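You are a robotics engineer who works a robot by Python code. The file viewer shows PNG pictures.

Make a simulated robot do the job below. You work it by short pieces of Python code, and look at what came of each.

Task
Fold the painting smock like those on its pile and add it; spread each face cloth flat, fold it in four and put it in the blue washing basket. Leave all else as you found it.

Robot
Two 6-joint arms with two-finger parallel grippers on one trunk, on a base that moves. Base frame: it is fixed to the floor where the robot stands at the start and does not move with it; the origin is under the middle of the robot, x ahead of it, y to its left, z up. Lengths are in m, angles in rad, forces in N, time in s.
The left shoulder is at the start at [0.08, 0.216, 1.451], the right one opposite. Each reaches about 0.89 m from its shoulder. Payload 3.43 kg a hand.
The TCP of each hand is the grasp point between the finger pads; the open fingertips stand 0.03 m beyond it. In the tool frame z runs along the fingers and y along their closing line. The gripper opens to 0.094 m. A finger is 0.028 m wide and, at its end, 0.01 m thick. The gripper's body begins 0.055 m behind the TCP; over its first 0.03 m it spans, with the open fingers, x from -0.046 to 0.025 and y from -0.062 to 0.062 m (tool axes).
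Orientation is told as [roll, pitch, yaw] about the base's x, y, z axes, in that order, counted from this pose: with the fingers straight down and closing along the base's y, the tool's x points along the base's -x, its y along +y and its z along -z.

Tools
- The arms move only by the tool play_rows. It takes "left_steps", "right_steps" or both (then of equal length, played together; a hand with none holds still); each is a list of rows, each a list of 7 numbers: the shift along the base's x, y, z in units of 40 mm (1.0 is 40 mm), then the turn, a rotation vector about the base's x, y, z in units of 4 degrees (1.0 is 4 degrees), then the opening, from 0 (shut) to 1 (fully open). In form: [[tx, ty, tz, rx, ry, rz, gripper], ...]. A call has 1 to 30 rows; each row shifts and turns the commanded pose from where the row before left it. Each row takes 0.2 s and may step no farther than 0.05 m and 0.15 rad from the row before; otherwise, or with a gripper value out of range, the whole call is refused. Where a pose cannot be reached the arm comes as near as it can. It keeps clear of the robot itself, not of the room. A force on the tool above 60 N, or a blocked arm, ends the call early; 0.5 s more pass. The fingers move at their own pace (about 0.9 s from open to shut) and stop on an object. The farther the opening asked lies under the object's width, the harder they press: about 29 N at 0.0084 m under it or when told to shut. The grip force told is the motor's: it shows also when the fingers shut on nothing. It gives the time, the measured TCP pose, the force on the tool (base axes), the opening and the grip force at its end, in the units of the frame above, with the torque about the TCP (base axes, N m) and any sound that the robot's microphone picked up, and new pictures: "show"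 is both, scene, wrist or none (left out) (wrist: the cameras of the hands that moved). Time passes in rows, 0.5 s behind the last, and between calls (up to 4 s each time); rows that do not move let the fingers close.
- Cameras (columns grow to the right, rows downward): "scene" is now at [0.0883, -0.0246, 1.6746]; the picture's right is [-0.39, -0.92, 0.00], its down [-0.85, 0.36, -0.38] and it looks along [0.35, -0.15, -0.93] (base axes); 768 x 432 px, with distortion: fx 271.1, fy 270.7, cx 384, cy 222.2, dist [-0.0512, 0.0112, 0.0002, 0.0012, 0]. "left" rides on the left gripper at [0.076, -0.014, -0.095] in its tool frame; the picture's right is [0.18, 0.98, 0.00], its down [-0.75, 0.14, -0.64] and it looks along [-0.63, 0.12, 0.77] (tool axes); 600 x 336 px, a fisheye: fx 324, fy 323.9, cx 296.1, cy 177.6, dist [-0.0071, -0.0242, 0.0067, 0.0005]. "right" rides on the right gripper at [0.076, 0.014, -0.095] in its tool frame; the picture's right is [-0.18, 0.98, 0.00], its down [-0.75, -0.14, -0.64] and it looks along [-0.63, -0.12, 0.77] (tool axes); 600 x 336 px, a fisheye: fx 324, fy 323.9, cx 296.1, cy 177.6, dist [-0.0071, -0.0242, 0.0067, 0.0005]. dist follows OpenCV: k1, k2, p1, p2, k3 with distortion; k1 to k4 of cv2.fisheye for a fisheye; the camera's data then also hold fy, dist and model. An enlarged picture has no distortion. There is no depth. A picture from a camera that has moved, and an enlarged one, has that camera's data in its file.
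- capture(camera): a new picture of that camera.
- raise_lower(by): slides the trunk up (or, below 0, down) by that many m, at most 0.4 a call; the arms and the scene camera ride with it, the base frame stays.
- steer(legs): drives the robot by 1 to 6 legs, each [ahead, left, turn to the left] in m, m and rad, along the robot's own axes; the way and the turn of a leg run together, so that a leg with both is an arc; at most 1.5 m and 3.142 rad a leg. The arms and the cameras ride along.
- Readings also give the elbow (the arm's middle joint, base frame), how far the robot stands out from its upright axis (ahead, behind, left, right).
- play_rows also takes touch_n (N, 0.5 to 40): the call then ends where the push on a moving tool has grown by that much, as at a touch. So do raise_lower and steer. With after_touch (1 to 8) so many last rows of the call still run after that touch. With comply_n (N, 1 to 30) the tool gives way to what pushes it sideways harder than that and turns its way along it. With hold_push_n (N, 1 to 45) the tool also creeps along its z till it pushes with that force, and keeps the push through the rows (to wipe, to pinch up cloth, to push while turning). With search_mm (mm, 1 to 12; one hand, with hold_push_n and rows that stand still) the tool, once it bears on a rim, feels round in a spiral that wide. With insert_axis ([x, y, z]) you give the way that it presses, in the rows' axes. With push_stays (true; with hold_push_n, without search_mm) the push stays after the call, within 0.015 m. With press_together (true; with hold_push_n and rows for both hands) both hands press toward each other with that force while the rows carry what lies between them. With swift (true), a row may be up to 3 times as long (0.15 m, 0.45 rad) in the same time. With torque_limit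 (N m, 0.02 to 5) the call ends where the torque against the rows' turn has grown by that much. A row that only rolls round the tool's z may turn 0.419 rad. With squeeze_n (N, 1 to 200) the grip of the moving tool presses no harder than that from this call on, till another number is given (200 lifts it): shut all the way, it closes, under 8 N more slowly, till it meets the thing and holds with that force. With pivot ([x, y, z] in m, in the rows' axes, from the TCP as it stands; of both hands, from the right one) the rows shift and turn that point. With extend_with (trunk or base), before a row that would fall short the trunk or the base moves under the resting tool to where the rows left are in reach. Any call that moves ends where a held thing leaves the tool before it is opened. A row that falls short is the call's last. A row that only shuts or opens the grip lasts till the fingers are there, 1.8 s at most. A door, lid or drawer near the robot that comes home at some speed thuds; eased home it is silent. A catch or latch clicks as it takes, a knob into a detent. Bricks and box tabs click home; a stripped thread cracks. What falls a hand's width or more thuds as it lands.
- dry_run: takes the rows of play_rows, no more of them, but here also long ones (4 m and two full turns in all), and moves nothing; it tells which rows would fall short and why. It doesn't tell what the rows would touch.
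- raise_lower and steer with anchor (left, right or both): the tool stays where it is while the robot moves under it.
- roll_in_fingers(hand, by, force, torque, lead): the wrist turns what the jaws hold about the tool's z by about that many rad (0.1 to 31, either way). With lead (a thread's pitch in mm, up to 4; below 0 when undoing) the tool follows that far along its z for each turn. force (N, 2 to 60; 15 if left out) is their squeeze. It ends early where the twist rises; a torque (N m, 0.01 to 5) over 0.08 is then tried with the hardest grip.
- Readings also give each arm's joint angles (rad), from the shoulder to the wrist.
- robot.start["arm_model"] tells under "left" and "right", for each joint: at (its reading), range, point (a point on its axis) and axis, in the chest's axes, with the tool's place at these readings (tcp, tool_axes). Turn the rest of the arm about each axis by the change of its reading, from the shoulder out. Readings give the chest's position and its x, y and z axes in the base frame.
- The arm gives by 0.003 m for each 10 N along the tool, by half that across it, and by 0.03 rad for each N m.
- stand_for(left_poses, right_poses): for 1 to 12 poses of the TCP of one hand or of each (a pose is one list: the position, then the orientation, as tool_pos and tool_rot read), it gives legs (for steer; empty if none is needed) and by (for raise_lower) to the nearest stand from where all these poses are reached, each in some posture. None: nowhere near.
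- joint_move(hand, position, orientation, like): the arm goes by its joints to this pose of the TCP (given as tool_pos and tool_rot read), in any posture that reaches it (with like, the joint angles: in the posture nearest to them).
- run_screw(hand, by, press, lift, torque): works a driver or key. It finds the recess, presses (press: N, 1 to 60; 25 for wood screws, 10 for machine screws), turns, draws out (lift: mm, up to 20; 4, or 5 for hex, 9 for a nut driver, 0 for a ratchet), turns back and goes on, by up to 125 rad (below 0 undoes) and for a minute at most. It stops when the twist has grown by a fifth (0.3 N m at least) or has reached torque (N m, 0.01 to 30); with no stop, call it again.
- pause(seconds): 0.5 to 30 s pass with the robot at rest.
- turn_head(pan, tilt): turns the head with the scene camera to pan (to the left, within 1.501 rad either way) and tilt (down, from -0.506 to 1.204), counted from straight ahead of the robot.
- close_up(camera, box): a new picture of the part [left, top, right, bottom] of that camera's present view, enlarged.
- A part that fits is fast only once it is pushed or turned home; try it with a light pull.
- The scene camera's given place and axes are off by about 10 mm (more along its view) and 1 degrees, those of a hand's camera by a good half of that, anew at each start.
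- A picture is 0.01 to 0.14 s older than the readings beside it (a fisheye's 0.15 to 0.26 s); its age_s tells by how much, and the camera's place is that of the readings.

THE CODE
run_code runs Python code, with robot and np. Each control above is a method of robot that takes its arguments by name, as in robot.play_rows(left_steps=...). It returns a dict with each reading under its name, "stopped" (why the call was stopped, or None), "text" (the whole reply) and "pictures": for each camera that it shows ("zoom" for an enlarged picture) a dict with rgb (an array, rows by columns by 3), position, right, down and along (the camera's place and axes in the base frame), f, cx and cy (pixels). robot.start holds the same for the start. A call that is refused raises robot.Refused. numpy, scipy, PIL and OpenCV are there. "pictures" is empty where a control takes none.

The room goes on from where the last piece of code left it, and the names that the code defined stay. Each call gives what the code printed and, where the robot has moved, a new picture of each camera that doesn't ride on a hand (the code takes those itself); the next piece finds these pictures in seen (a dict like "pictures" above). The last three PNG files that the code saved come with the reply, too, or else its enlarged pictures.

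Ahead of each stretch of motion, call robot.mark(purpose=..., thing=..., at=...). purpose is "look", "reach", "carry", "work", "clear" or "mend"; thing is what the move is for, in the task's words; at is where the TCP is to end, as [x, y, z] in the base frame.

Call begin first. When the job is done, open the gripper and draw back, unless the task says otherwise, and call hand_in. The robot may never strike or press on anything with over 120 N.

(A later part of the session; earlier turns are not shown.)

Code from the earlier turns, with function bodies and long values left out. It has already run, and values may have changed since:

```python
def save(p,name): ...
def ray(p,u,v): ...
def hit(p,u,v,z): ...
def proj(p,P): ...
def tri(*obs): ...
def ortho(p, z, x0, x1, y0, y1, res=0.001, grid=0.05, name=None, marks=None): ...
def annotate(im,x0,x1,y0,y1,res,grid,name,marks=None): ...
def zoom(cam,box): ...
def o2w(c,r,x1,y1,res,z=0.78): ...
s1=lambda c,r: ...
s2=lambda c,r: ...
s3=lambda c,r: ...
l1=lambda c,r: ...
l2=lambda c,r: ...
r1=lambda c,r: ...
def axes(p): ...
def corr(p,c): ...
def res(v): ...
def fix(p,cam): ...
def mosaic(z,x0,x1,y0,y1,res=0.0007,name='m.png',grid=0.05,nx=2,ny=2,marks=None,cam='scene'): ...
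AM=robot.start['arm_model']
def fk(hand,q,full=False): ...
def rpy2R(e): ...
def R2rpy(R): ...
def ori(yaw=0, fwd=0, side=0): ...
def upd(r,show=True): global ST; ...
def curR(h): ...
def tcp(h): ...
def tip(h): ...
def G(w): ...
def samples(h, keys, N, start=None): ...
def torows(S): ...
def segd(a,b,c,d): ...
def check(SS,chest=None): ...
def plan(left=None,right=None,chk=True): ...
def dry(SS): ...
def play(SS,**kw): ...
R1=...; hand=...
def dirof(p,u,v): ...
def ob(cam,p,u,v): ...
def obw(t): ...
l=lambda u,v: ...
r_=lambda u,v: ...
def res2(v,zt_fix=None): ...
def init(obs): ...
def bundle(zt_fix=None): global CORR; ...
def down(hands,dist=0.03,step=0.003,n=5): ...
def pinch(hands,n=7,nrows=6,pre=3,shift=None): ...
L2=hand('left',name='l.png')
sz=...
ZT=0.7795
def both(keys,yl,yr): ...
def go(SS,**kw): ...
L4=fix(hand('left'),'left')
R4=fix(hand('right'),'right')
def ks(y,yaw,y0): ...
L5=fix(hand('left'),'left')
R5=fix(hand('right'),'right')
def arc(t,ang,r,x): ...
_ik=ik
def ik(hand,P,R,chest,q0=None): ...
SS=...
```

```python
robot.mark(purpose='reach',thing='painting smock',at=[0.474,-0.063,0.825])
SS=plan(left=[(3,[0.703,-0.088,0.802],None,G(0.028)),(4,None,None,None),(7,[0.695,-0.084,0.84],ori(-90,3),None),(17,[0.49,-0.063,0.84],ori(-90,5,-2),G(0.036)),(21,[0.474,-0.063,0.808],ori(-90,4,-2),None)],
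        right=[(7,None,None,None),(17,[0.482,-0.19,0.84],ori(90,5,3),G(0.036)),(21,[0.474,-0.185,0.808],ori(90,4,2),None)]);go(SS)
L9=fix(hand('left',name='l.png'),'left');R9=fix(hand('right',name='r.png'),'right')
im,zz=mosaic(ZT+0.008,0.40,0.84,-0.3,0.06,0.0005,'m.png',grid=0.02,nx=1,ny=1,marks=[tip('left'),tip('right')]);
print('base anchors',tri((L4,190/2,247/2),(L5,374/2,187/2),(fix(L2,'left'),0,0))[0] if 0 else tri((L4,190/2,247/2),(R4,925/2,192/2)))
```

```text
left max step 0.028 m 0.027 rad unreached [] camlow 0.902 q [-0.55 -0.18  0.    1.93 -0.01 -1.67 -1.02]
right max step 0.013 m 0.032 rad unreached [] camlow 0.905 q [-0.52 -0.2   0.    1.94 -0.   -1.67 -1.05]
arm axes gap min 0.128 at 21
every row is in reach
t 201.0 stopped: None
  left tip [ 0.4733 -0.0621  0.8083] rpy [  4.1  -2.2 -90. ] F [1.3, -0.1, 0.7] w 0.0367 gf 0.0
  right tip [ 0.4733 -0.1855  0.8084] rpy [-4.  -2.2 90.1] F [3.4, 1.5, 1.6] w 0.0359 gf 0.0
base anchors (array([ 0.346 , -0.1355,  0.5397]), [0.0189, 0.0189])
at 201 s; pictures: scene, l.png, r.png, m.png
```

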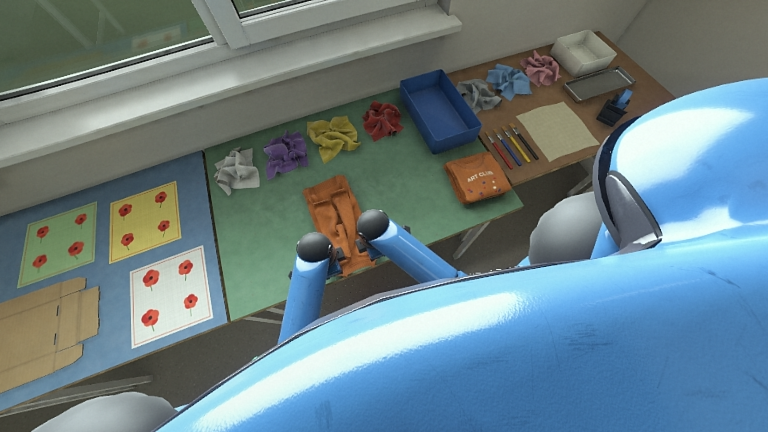

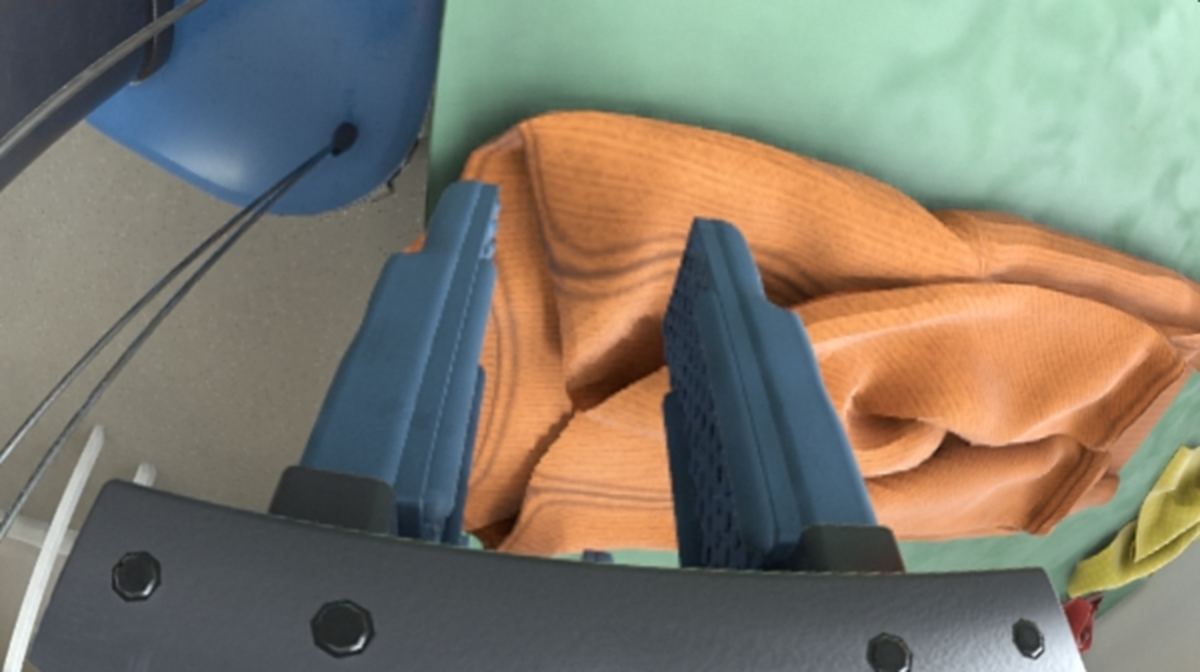

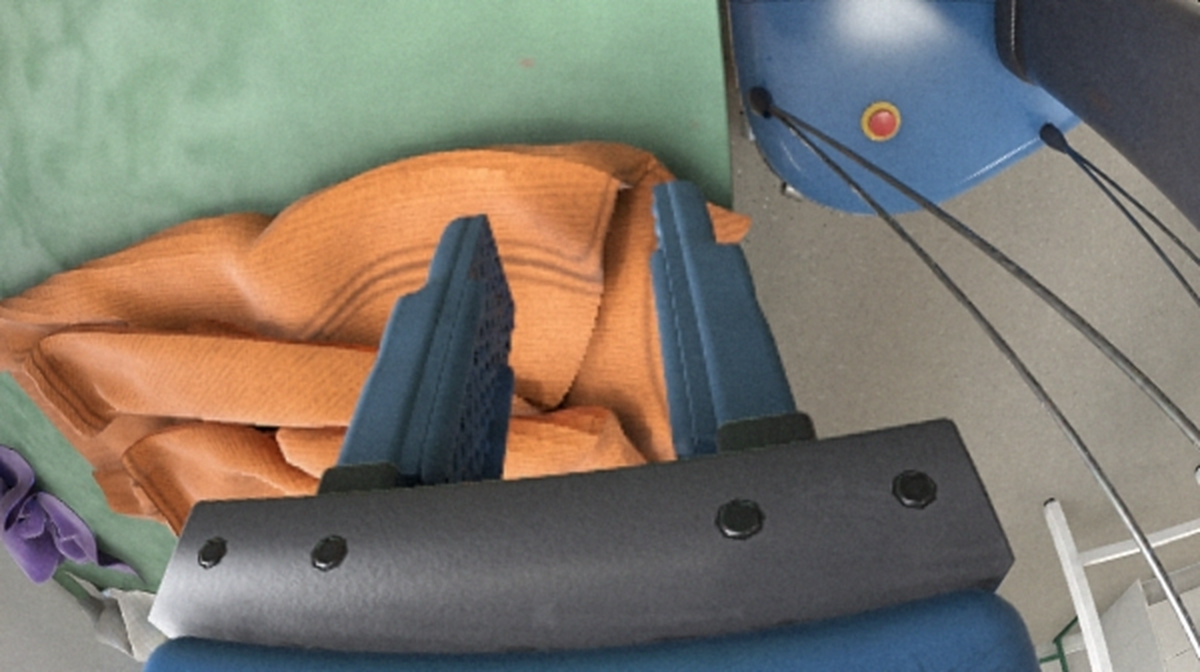

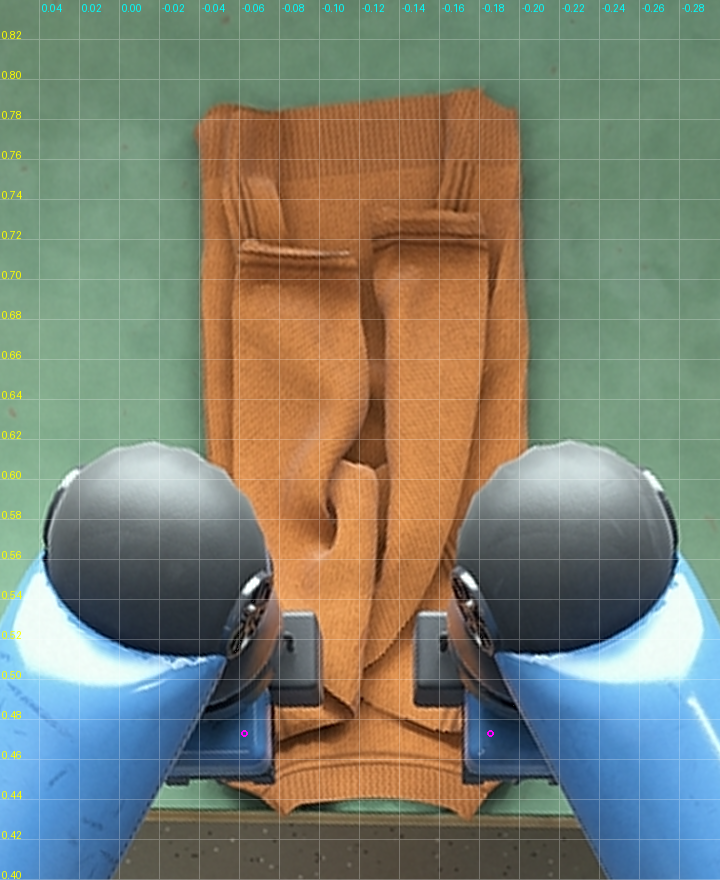

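```python
SS=plan(left=[(4,[0.478,-0.063,0.788],ori(-90,3,-1),None)],right=[(4,[0.478,-0.185,0.788],ori(90,3,1),None)],chk=False);play(SS)
robot.mark(purpose='work',thing='painting smock',at=[0.732,-0.06,0.85])
r=pinch(['left','right'],n=8,nrows=5,pre=3,shift={'left':[0.014,0,0],'right':[0.014,0,0]})
hand('left',name='l.png');hand('right',name='r.png');
```

```text
t 202.5 stopped: None
  left tip [ 0.4785 -0.0632  0.7874] rpy [  2.8  -0.6 -90. ] F [0.6, 0.7, 1.9] w 0.026 gf 0.7
  right tip [ 0.4788 -0.1843  0.788 ] rpy [-3.1 -1.  90.1] F [0.2, 1.5, 1.7] w 0.0359 gf 0.1
t 204.9 stopped: None
  left tip [ 0.4917 -0.0639  0.784 ] rpy [  2.9  -0.8 -90.2] F [-3.0, -1.0, 6.3] w 0.0047 gf 18.7
  right tip [ 0.4922 -0.1841  0.7843] rpy [-3.2 -1.  90. ] F [0.2, 0.7, 7.3] w 0.0057 gf 19.2
at 205 s; pictures: scene, l.png, r.png
```

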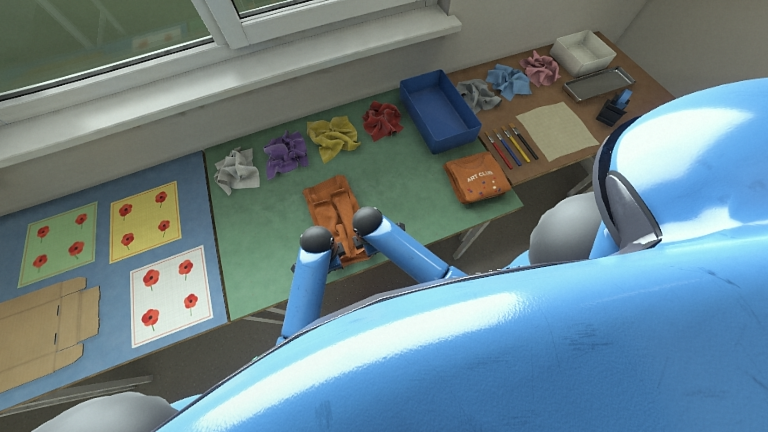

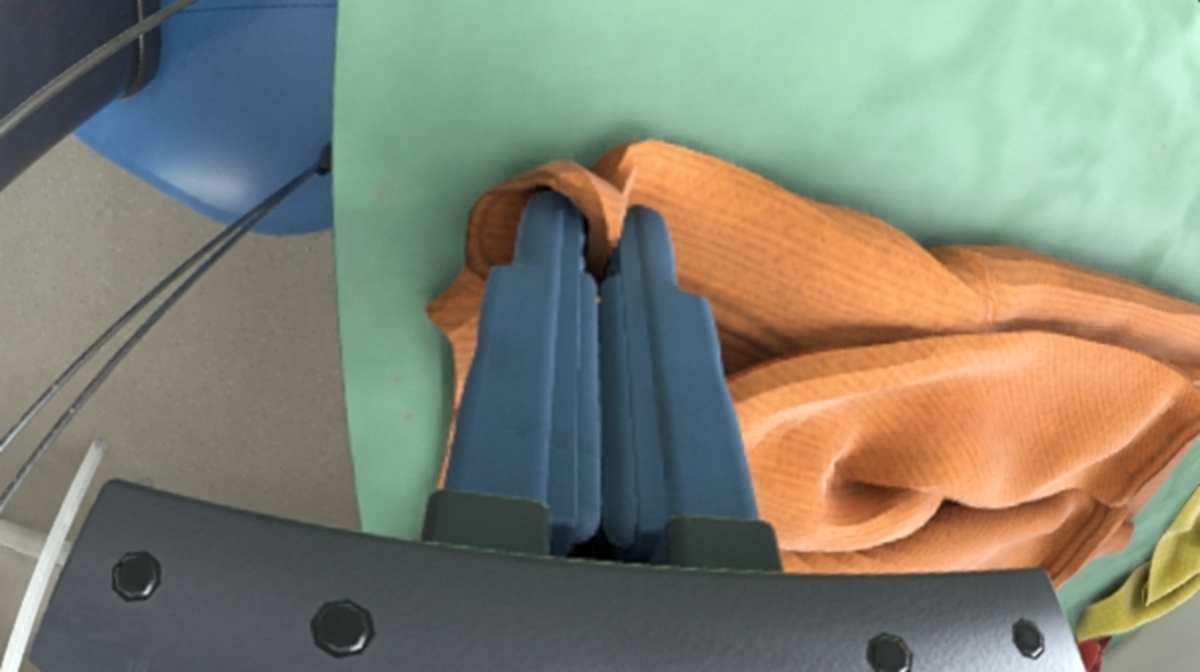

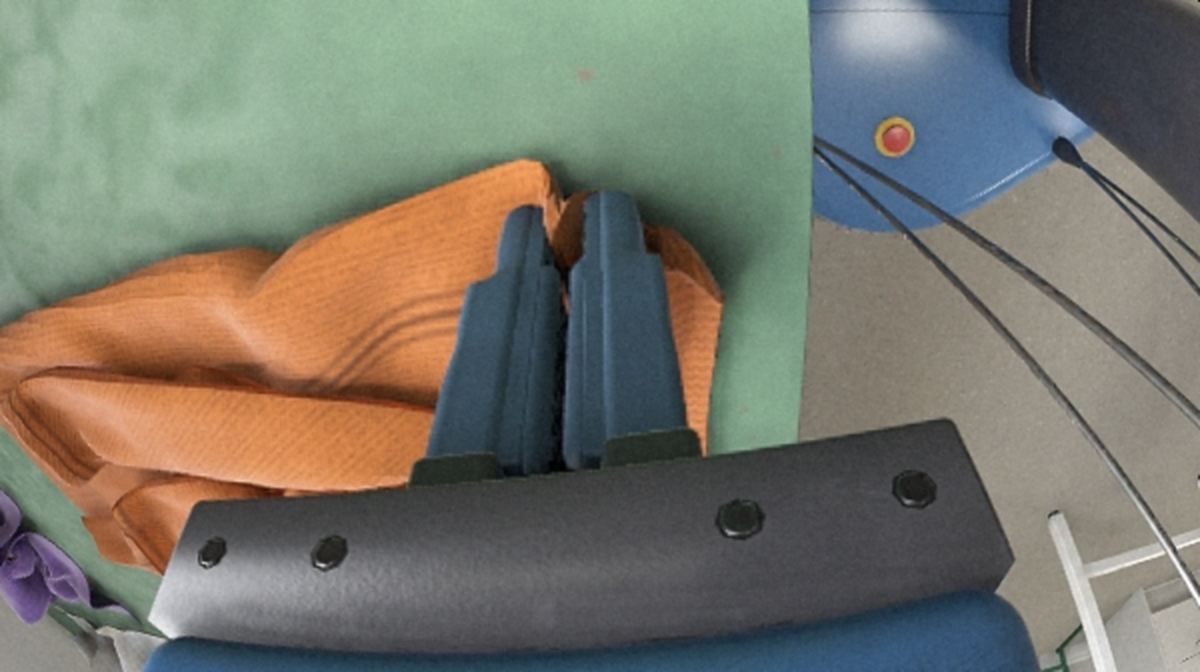

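```python
def both2(keys,yl,yr,lean=0):
    return dict(left=[(t,[x,yl+dy,z],ori(-90,f,-lean),g) for t,x,dy,z,f,g in keys],right=[(t,[x,yr+dy,z],ori(90,f,lean),g) for t,x,dy,z,f,g in keys])
SS=plan(**both2([(1,0.492,0,0.79,3,None),(6,0.532,0,0.858,6,None),(12,0.615,0.001,0.906,9,None),(17,0.692,0.002,0.882,3,None),(23,0.733,0.003,0.825,0,None)],-0.063,-0.185,1));go(SS)
Z=sz([290,160,390,260],'z.png');hand('left',name='l.png');hand('right',name='r.png');
```

```text
left max step 0.019 m 0.028 rad unreached [] camlow 0.883 q [-0.28  0.58  0.    0.97  0.02 -1.55 -1.29]
right max step 0.019 m 0.028 rad unreached [] camlow 0.883 q [-0.28  0.57  0.    0.98  0.02 -1.55 -1.29]
arm axes gap min 0.123 at 0
every row is in reach
t 209.9 stopped: None
  left tip [ 0.734  -0.0599  0.8228] rpy [ -0.1  -1.1 -89.9] F [-0.4, -0.1, 2.2] w 0.0047 gf 17.5
  right tip [ 0.7337 -0.1823  0.8227] rpy [ 0.  -0.9 89.9] F [2.4, 2.8, 3.0] w 0.0055 gf 19.0
at 210 s; pictures: scene, z.png, l.png, r.png
```

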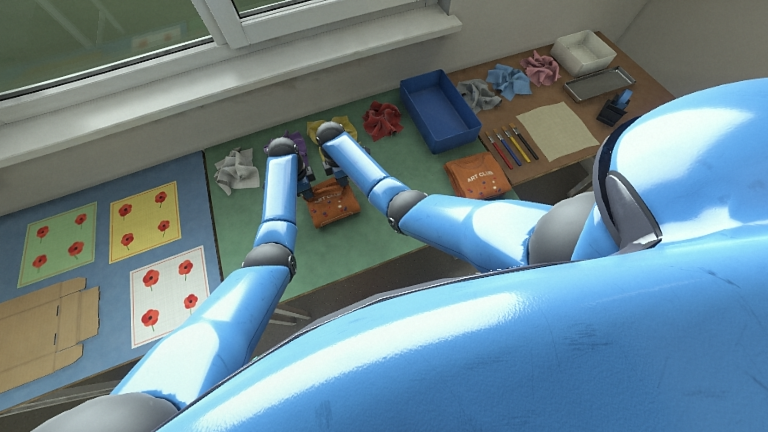

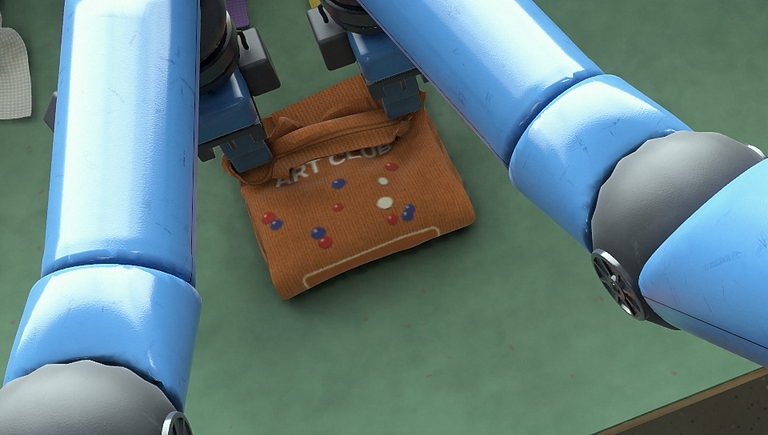

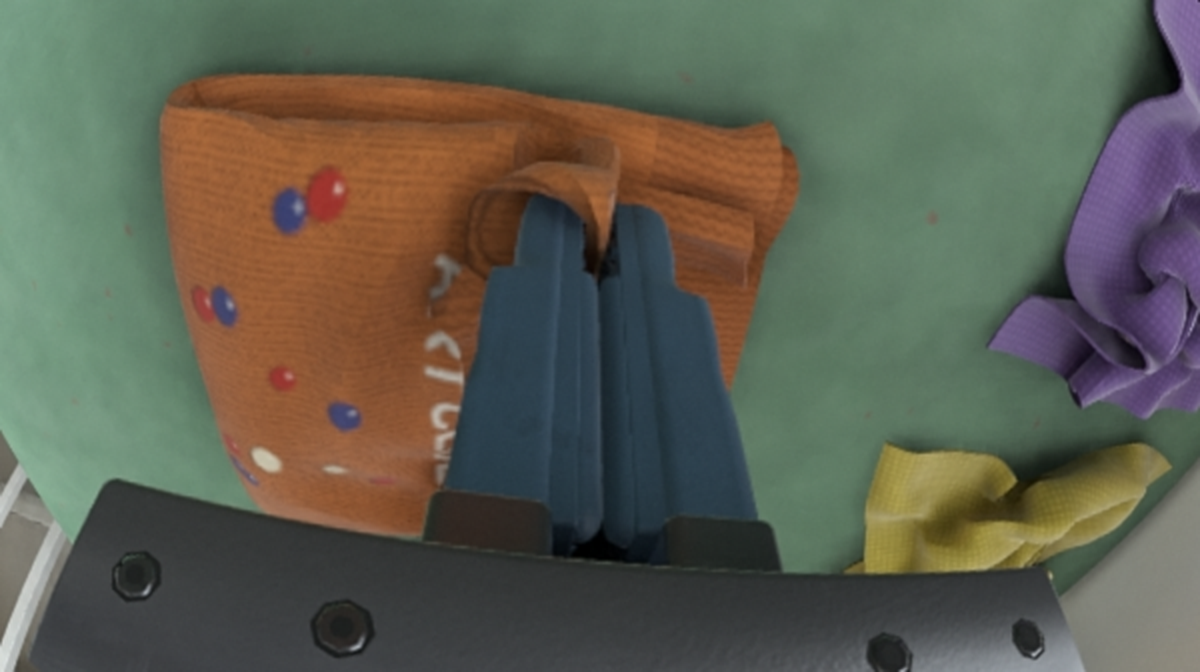

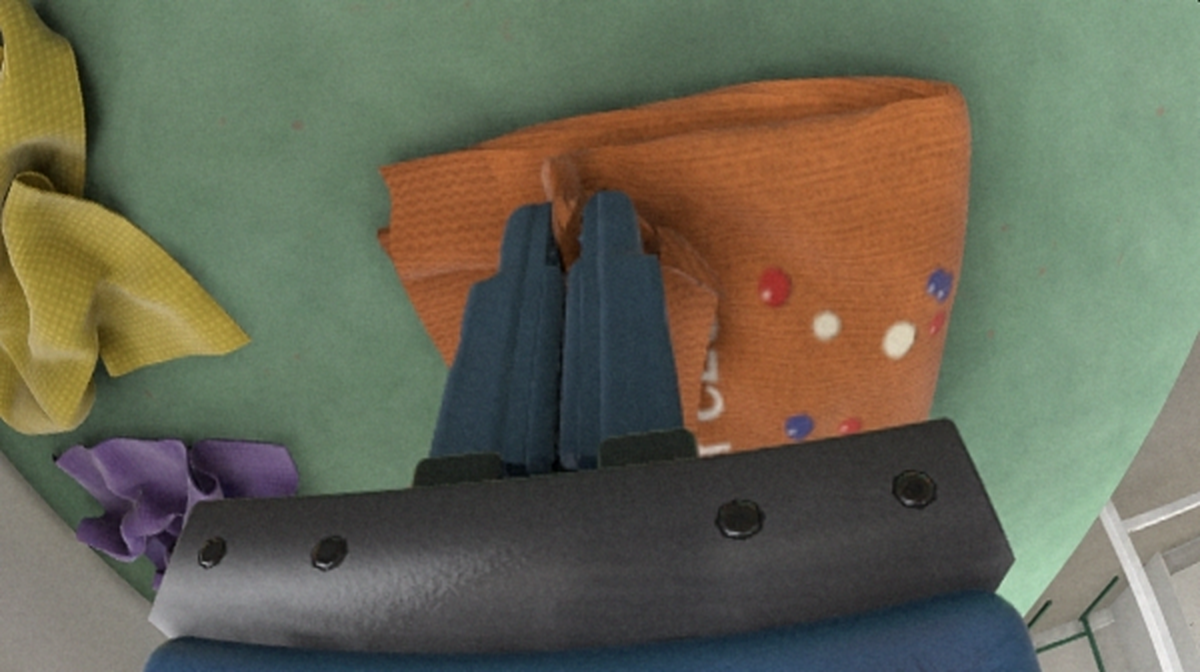

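```python
L9=fix(hand('left'),'left');R9=fix(hand('right'),'right')
print('red A',tri((Z,268,218),(L9,327/2,194/2)),'white',tri((Z,385,203),(L9,266/2,459/2),(R9,898/2,340/2)),'blue mid',tri((Z,338,184),(L9,344/2,416/2),(R9,799/2,426/2)))
print('hem R',tri((Z,424,92),(R9,381/2,168/2)),hit(R9,381/2,168/2,0.786),'hemL',hit(L9,798/2,160/2,0.785))
ortho(Z,0.803,0.56,0.82,-0.26,0.02,0.0004,0.02,'os.png',marks=[tip('right'),tip('left')])
```

```text
red A (array([ 0.6771, -0.0564,  0.8168]), [0.0003, 0.0003]) white (array([ 0.6512, -0.1421,  0.8237]), [0.0015, 0.0002, 0.0016]) blue mid (array([ 0.6797, -0.1148,  0.8255]), [0.0009, 0.0001, 0.001])
hem R (array([ 0.7769, -0.2021,  0.7764]), [0.014, 0.014]) [ 0.78659219 -0.19775495  0.786     ] hemL [ 0.78504447 -0.04350677  0.785     ]
at 210 s; pictures: os.png
```

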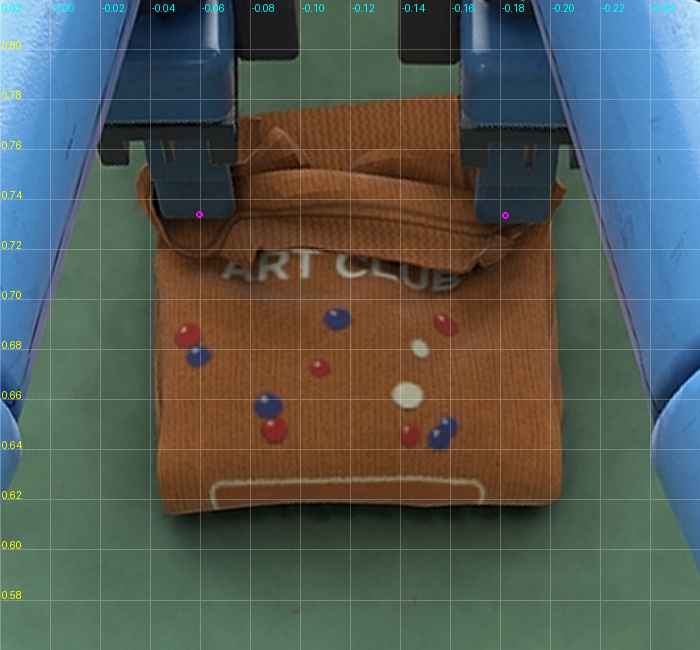

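```python
SS=plan(**both2([(5,0.712,0,0.819,0,None),(8,0.712,0,0.819,0,G(0.035)),(9,0.712,0,0.819,0,None),(19,0.81,0,0.812,10,None),(23,0.815,0,0.85,22,None)],-0.061,-0.183,1));go(SS)
Z=sz([290,160,390,260],'z.png');hand('left',name='l.png');hand('right',name='r.png');
```

```text
left max step 0.014 m 0.070 rad unreached [] camlow 0.909 q [-0.29  0.55  0.    1.05 -0.1  -1.23 -1.27]
right max step 0.014 m 0.070 rad unreached [] camlow 0.909 q [-0.28  0.54  0.    1.06 -0.09 -1.23 -1.28]
arm axes gap min 0.125 at 23
every row is in reach
t 220.9 stopped: None
  left tip [ 0.814  -0.0606  0.8502] rpy [ 22.   -0.8 -90.3] F [0.6, 0.6, -0.2] w 0.0348 gf 0.0
  right tip [ 0.8145 -0.1837  0.8501] rpy [-21.7  -0.9  90.3] F [1.9, 0.4, 0.6] w 0.0346 gf 0.0
at 221 s; pictures: scene, z.png, l.png, r.png
```

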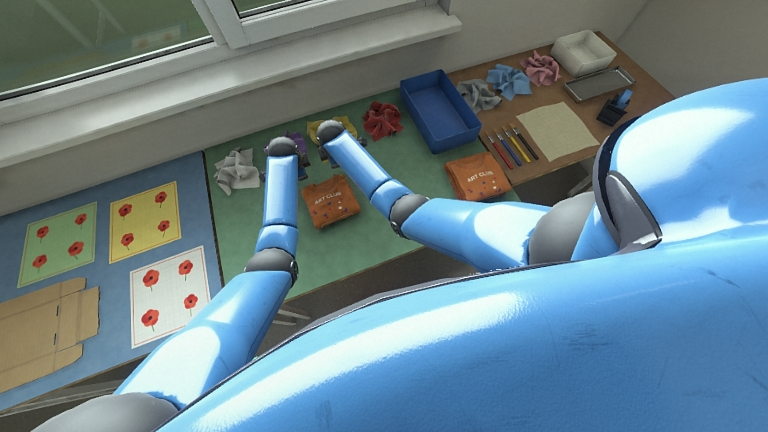

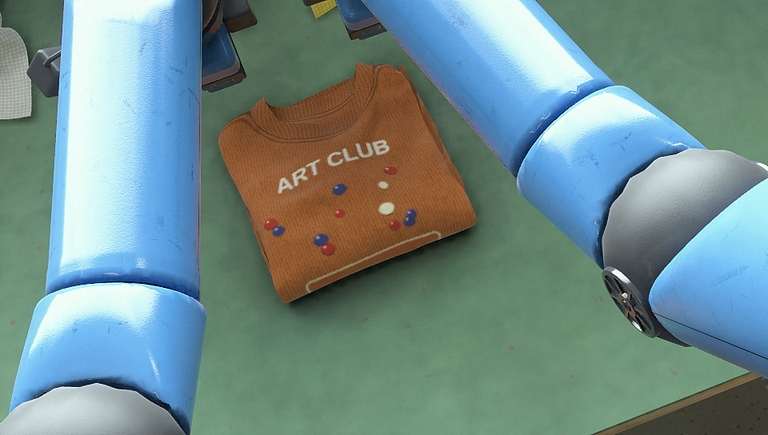

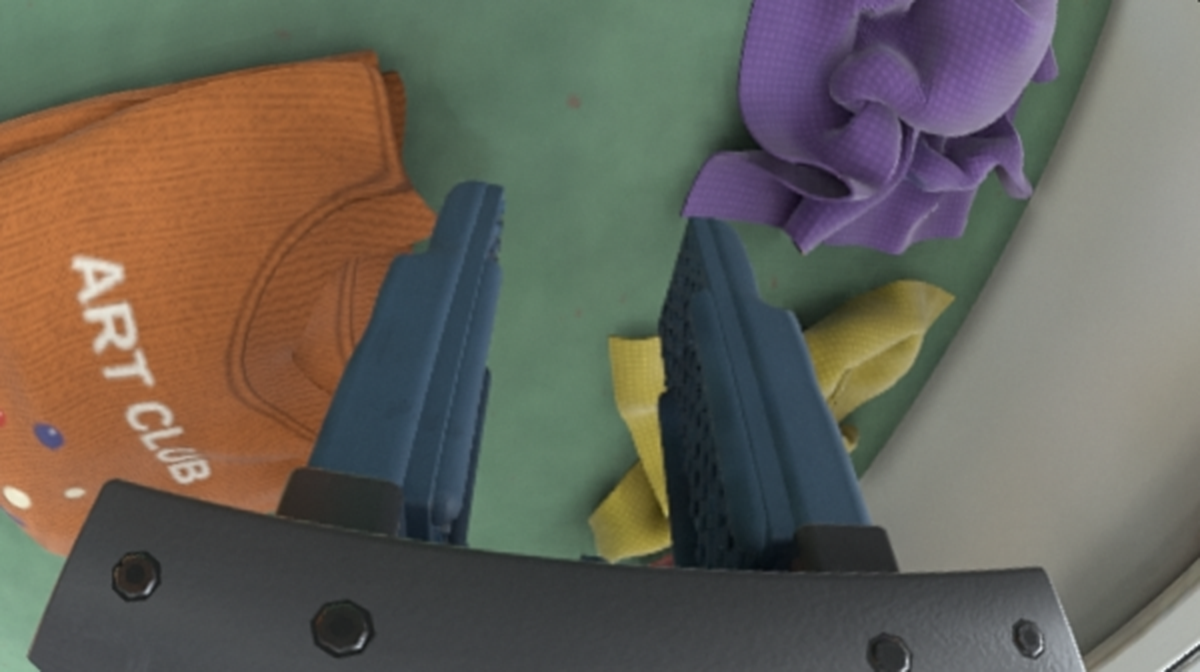

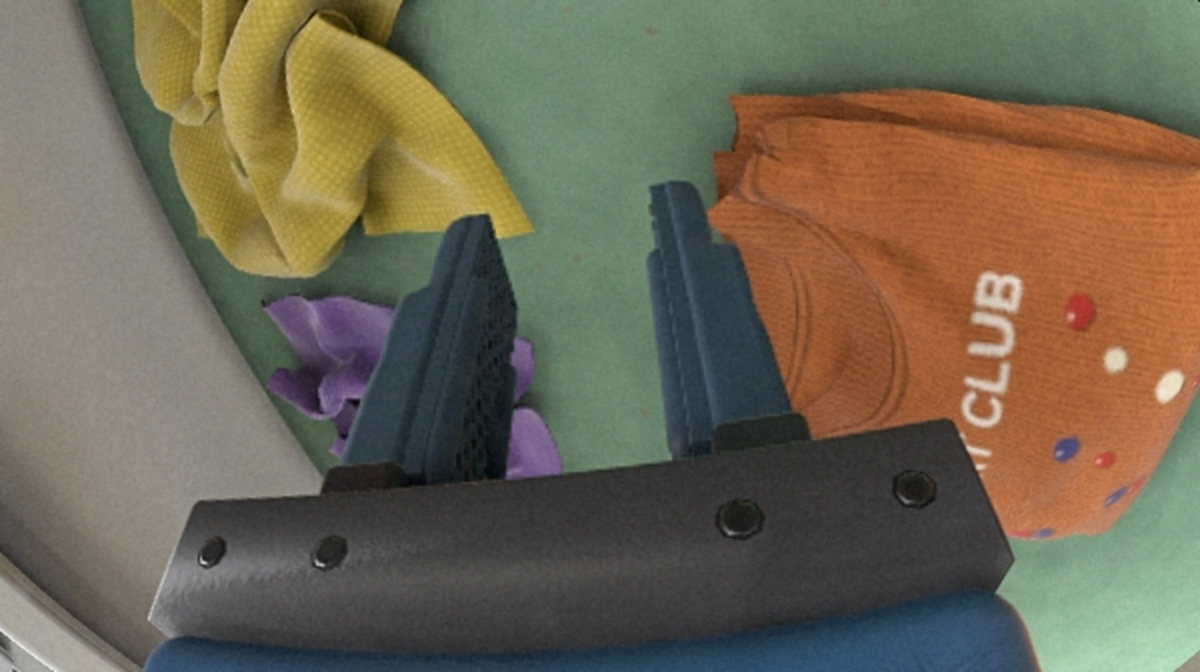

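```python
L9=fix(hand('left'),'left');R9=fix(hand('right'),'right')
print('white',tri((Z,387,208),(L9,17/2,497/2),(R9,1170/2,385/2)),'blue mid',tri((Z,339,189),(L9,49/2,436/2),(R9,1066/2,449/2)),'collar R',tri((Z,357,64),(R9,708/2,213/2)))
ortho(Z,0.80,0.56,0.84,-0.26,0.02,0.0004,0.02,'os.png')
print('base anchor L',tri((L4,190/2,247/2),(L5,374/2,187/2)),'button',tri((R4,1034/2,235/2),(R5,856/2,167/2),(fix(R1,'right'),0,0))[0]*0, tri((R4,1034/2,235/2),(R5,856/2,167/2)))
for z in (0.1,0.2,0.3): print(z,[hit(R5,u/2,v/2,z).round(3) for u,v in((706,20),(716,130),(760,215),(860,256))])
```

```text
white (array([ 0.6476, -0.1419,  0.8227]), [0.0019, 0.0006, 0.0021]) blue mid (array([ 0.6759, -0.1138,  0.8262]), [0.0019, 0.0007, 0.0021]) collar R (array([ 0.7972, -0.1631,  0.7962]), [0.0007, 0.0007])
base anchor L (array([ 0.2818, -0.2838,  0.279 ]), [0.0001, 0.0001]) button [ 0. -0.  0.] (array([0.2107, 0.0269, 0.2704]), [0.0004, 0.0004])
0.1 [array([ 0.364, -0.12 ,  0.1  ]), array([0.369, 0.038, 0.1  ]), array([0.316, 0.178, 0.1  ]), array([0.159, 0.26 , 0.1  ])]
0.2 [array([ 0.365, -0.14 ,  0.2  ]), array([ 0.369, -0.001,  0.2  ]), array([0.322, 0.122, 0.2  ]), array([0.184, 0.195, 0.2  ])]
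0.3 [array([ 0.366, -0.16 ,  0.3  ]), array([ 0.37, -0.04,  0.3 ]), array([0.329, 0.067, 0.3  ]), array([0.209, 0.13 , 0.3  ])]
at 221 s; pictures: os.png
```

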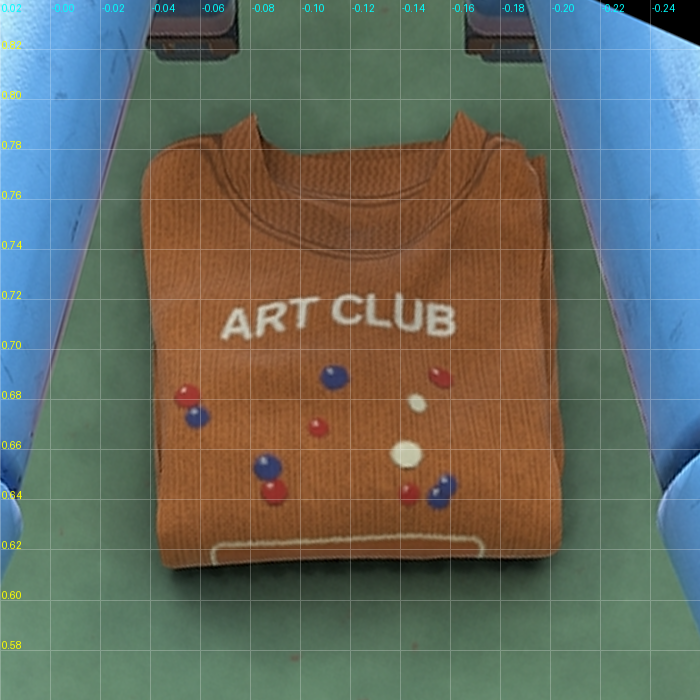

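```python
robot.mark(purpose='reach',thing='painting smock',at=[0.615,-0.061,0.828])
SS=plan(**both2([(6,0.72,0,0.88,28,G(0.05)),(13,0.612,0,0.85,40,G(0.056)),(19,0.637,0,0.8055,40,None)],-0.061,-0.184,1));go(SS)
hand('left',name='l.png');hand('right',name='r.png');
```

```text
left max step 0.022 m 0.040 rad unreached [] camlow 0.875 q [-0.51 -0.11  0.    1.68 -0.37 -0.97 -0.94]
right max step 0.022 m 0.040 rad unreached [] camlow 0.875 q [-0.49 -0.12  0.    1.69 -0.36 -0.96 -0.97]
arm axes gap min 0.126 at 13
every row is in reach
t 225.0 stopped: None
  left tip [ 0.6377 -0.0613  0.8049] rpy [ 40.1  -0.9 -90.1] F [-1.4, 0.2, 1.6] w 0.0546 gf 0.1
  right tip [ 0.637  -0.1833  0.8054] rpy [-39.7  -0.8  90.1] F [0.8, 0.1, 1.5] w 0.0556 gf 0.2
at 225 s; pictures: scene, l.png, r.png
```

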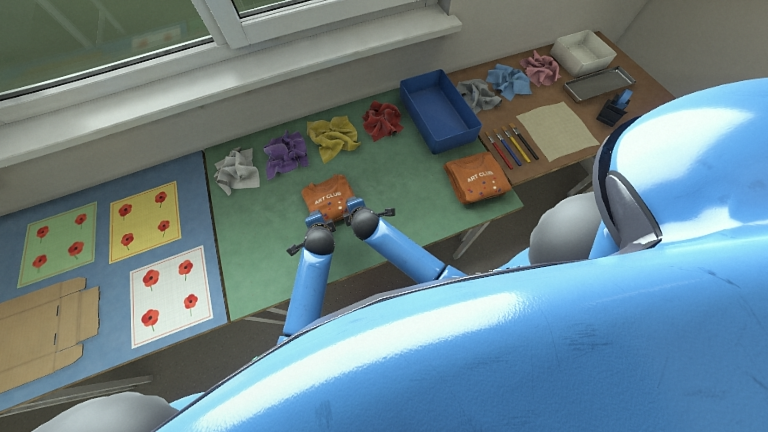

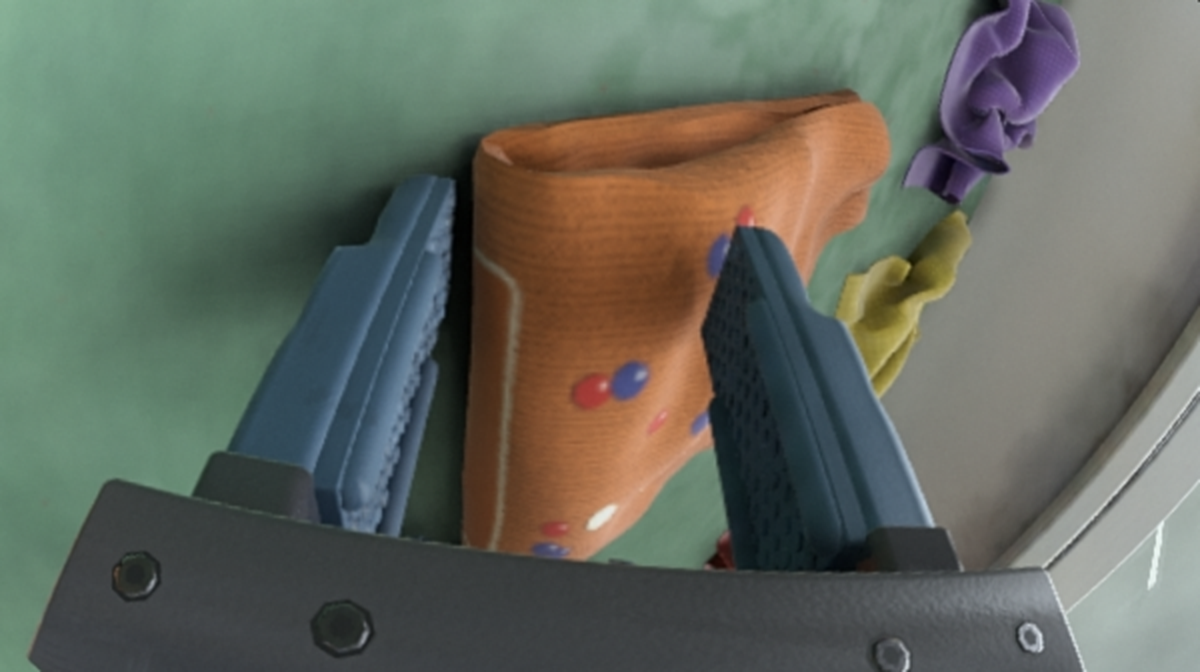

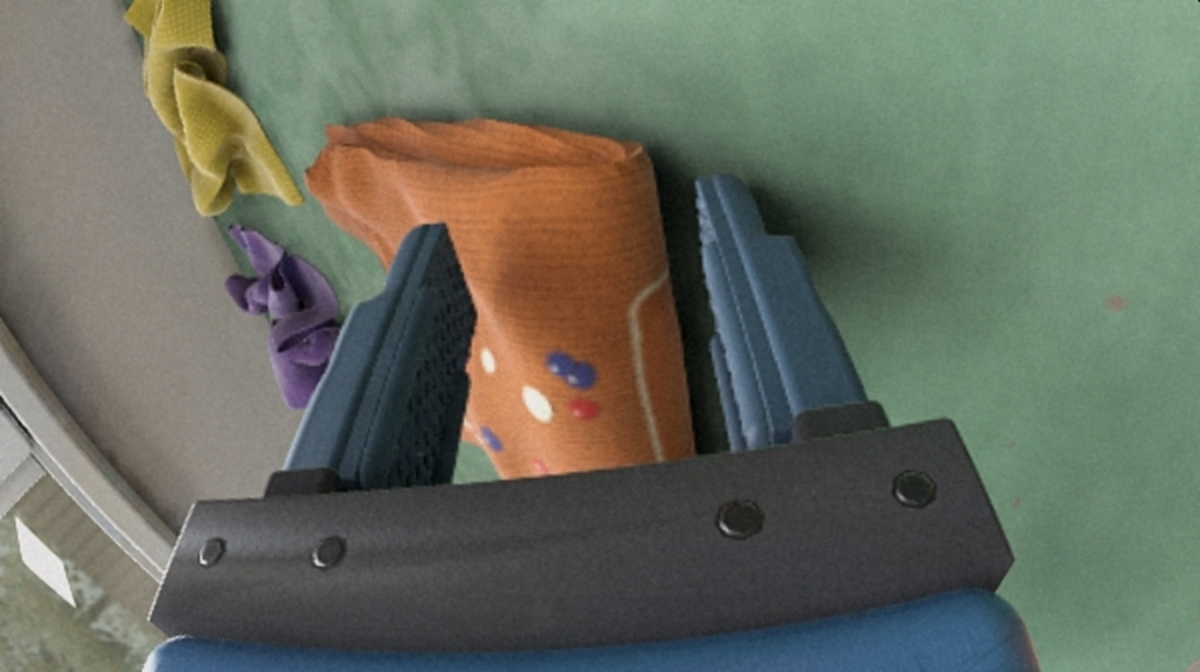

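```python
SS=plan(**both2([(2,0.643,0,0.8055,40,G(0.042)),(5,0.642,0,0.799,40,G(0.018)),(8,0.638,0,0.793,40,0.0),(9,0.638,0,0.793,40,0.0)],-0.061,-0.184,1),chk=False);play(SS)
hand('left',name='l.png');hand('right',name='r.png');
```

```text
t 227.7 stopped: None
  left tip [ 0.6376 -0.0612  0.7942] rpy [ 40.3  -1.  -90.5] F [0.3, -1.0, 3.7] w 0.0086 gf 29.4
  right tip [ 0.639  -0.1841  0.795 ] rpy [-40.8  -1.2  90.7] F [2.4, 2.0, 5.3] w 0.0081 gf 27.6
at 228 s; pictures: scene, l.png, r.png
```

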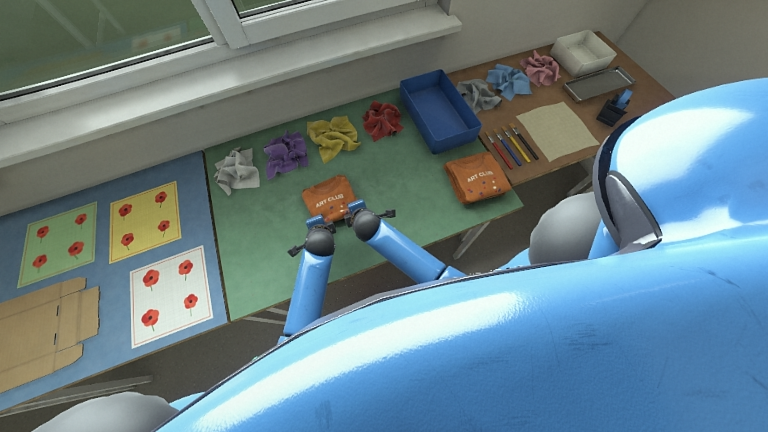

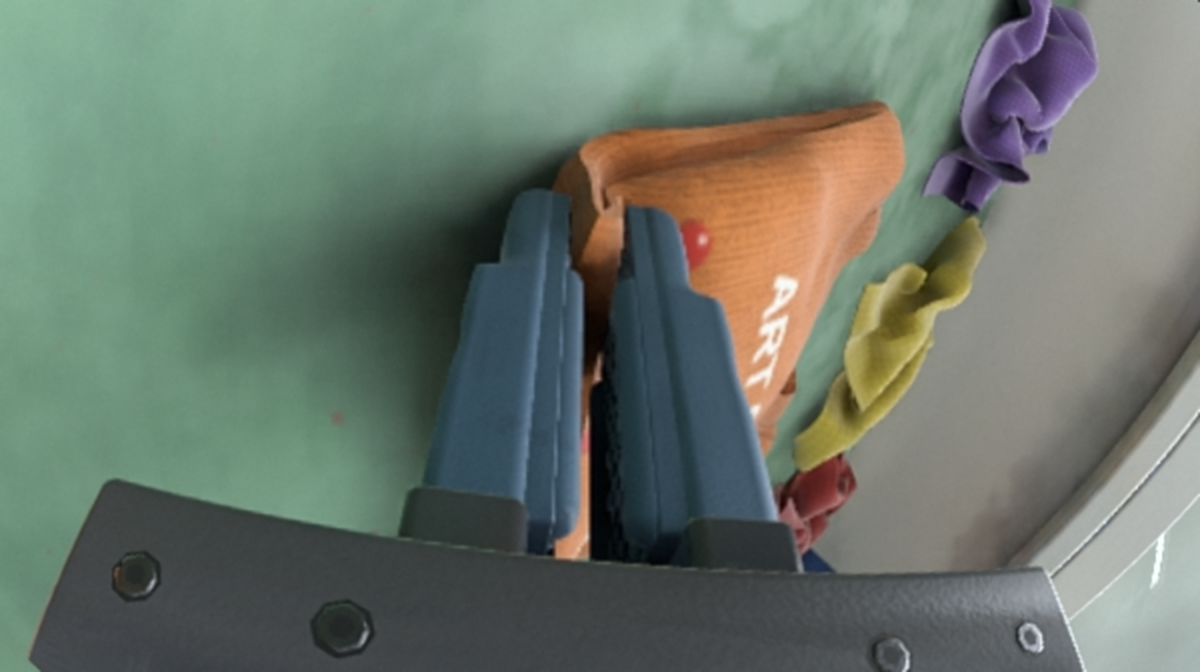

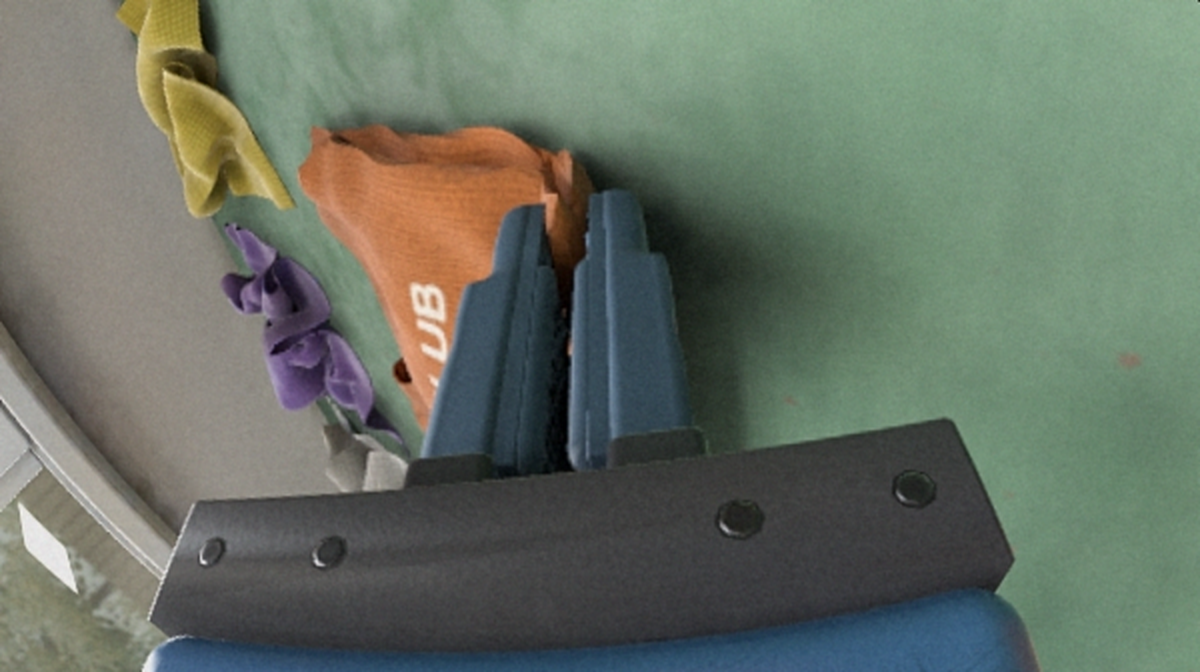

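```python
robot.mark(purpose='carry',thing='painting smock',at=[0.655,-0.061,1.04])
SS=plan(**both2([(6,0.665,0,0.885,48,None),(14,0.68,0,1.02,58,None)],-0.061,-0.184,1));go(SS)
Z=sz([260,80,420,250],'z.png');L9=fix(hand('left',name='l.png'),'left');R9=fix(hand('right',name='r.png'),'right')
```

```text
left max step 0.022 m 0.029 rad unreached [] camlow 0.863 q [-0.52 -0.06  0.    2.14 -0.46 -1.17 -1.08]
right max step 0.022 m 0.029 rad unreached [] camlow 0.863 q [-0.5  -0.07  0.    2.15 -0.44 -1.16 -1.1 ]
arm axes gap min 0.125 at 14
every row is in reach
t 231.5 stopped: None
  left tip [ 0.6806 -0.0608  1.0186] rpy [ 57.6  -0.7 -90.3] F [-0.2, -0.2, -1.2] w 0.0083 gf 28.4
  right tip [ 0.6787 -0.1846  1.017 ] rpy [-57.3  -0.7  90.1] F [3.9, 0.3, 1.9] w 0.0075 gf 26.3
at 233 s; pictures: scene, z.png, l.png, r.png
```

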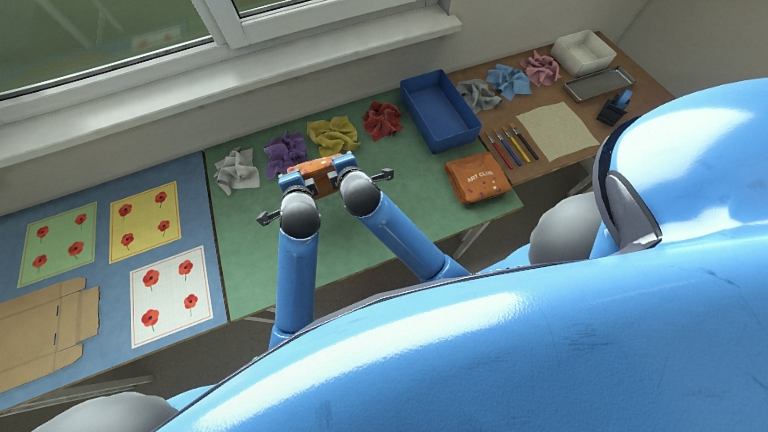

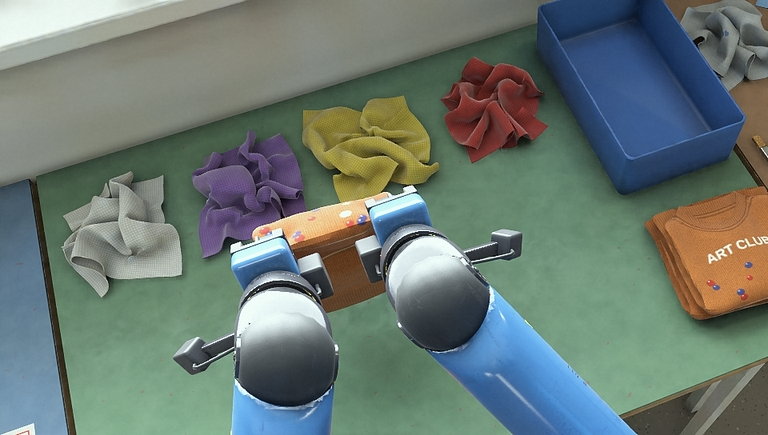

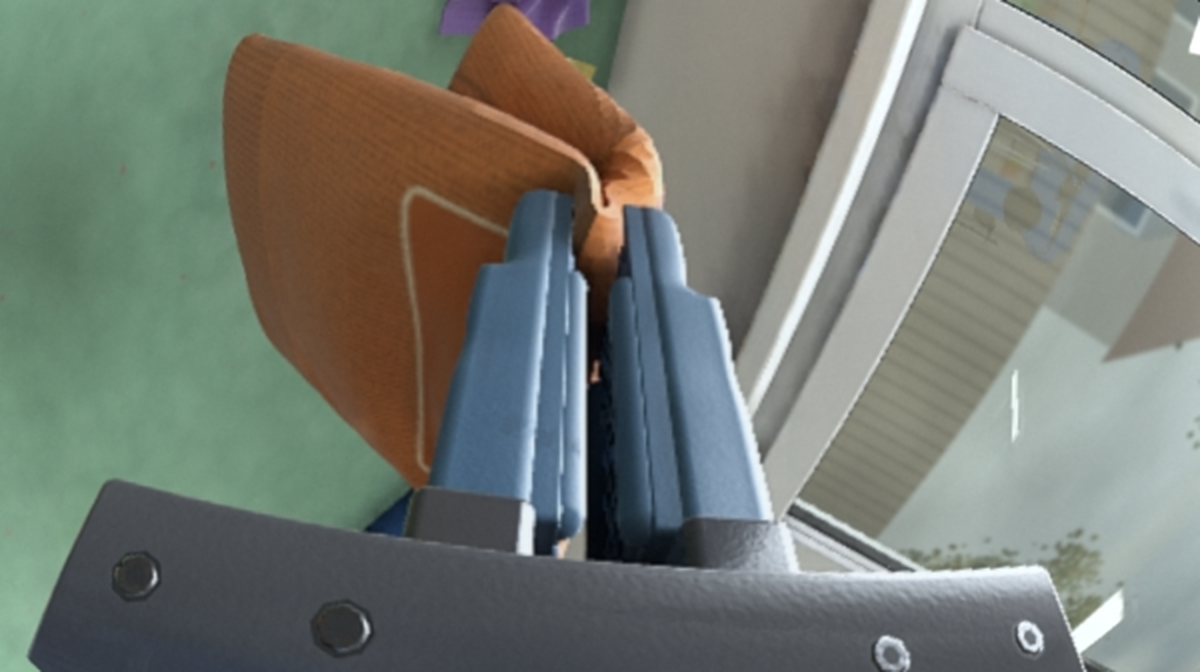

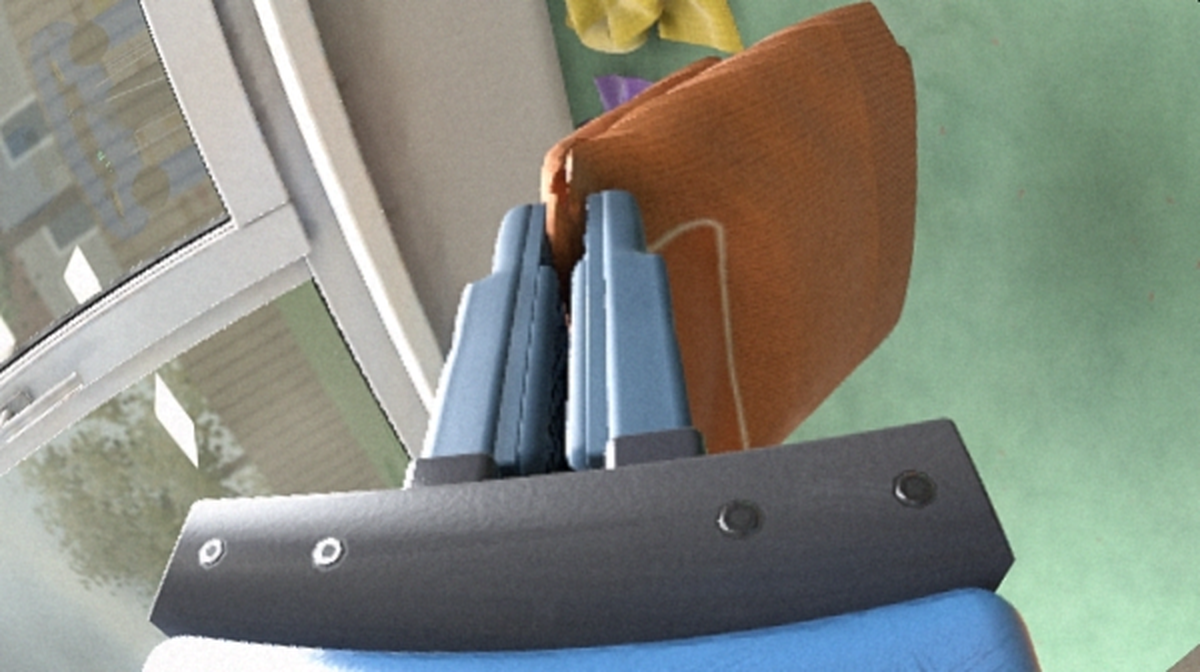

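```python
print('hem L',tri((L9,243/2,37/2),(R9,897/2,328/2)),'hem R',tri((L9,267/2,340/2),(R9,905/2,48/2)),tri((L9,267/2,340/2),(R9,868/2,3/2)))
for x in (0.70,0.72,0.74,0.76):
    o,d=ray(L9,503/2,5/2);print((o+d*(x-o[0])/d[0]).round(3))
robot.mark(purpose='carry',thing='painting smock',at=[0.66,-0.5,1.035])
r=upd(robot.steer(legs=[[0.0,-0.38,0.0]]));print(r['robot x, y, heading'])
Z=sz([240,60,460,280],'z.png');L9=fix(hand('left',name='l.png'),'left');R9=fix(hand('right',name='r.png'),'right')
```

```text
hem L (array([ 0.6994, -0.05  ,  0.8491]), [0.003, 0.003]) hem R (array([ 0.6989, -0.1919,  0.8534]), [0.0003, 0.0003]) (array([ 0.713 , -0.2055,  0.8441]), [0.0082, 0.0082])
[ 0.7   -0.02   0.973]
[ 0.72  -0.025  0.958]
[ 0.74  -0.029  0.942]
[ 0.76  -0.034  0.927]
t 235.1 stopped: None
  left tip [ 0.6807 -0.4252  1.0191] rpy [ 57.6  -0.6 -90.5] F [1.9, -0.4, 2.0] w 0.0083 gf 29.0
  right tip [ 0.6786 -0.5488  1.0169] rpy [-57.3  -0.9  90. ] F [1.3, 1.7, 2.2] w 0.0075 gf 25.7
[0.1336, -0.4773, 0.001]
at 236 s; pictures: scene, z.png, l.png, r.png
```

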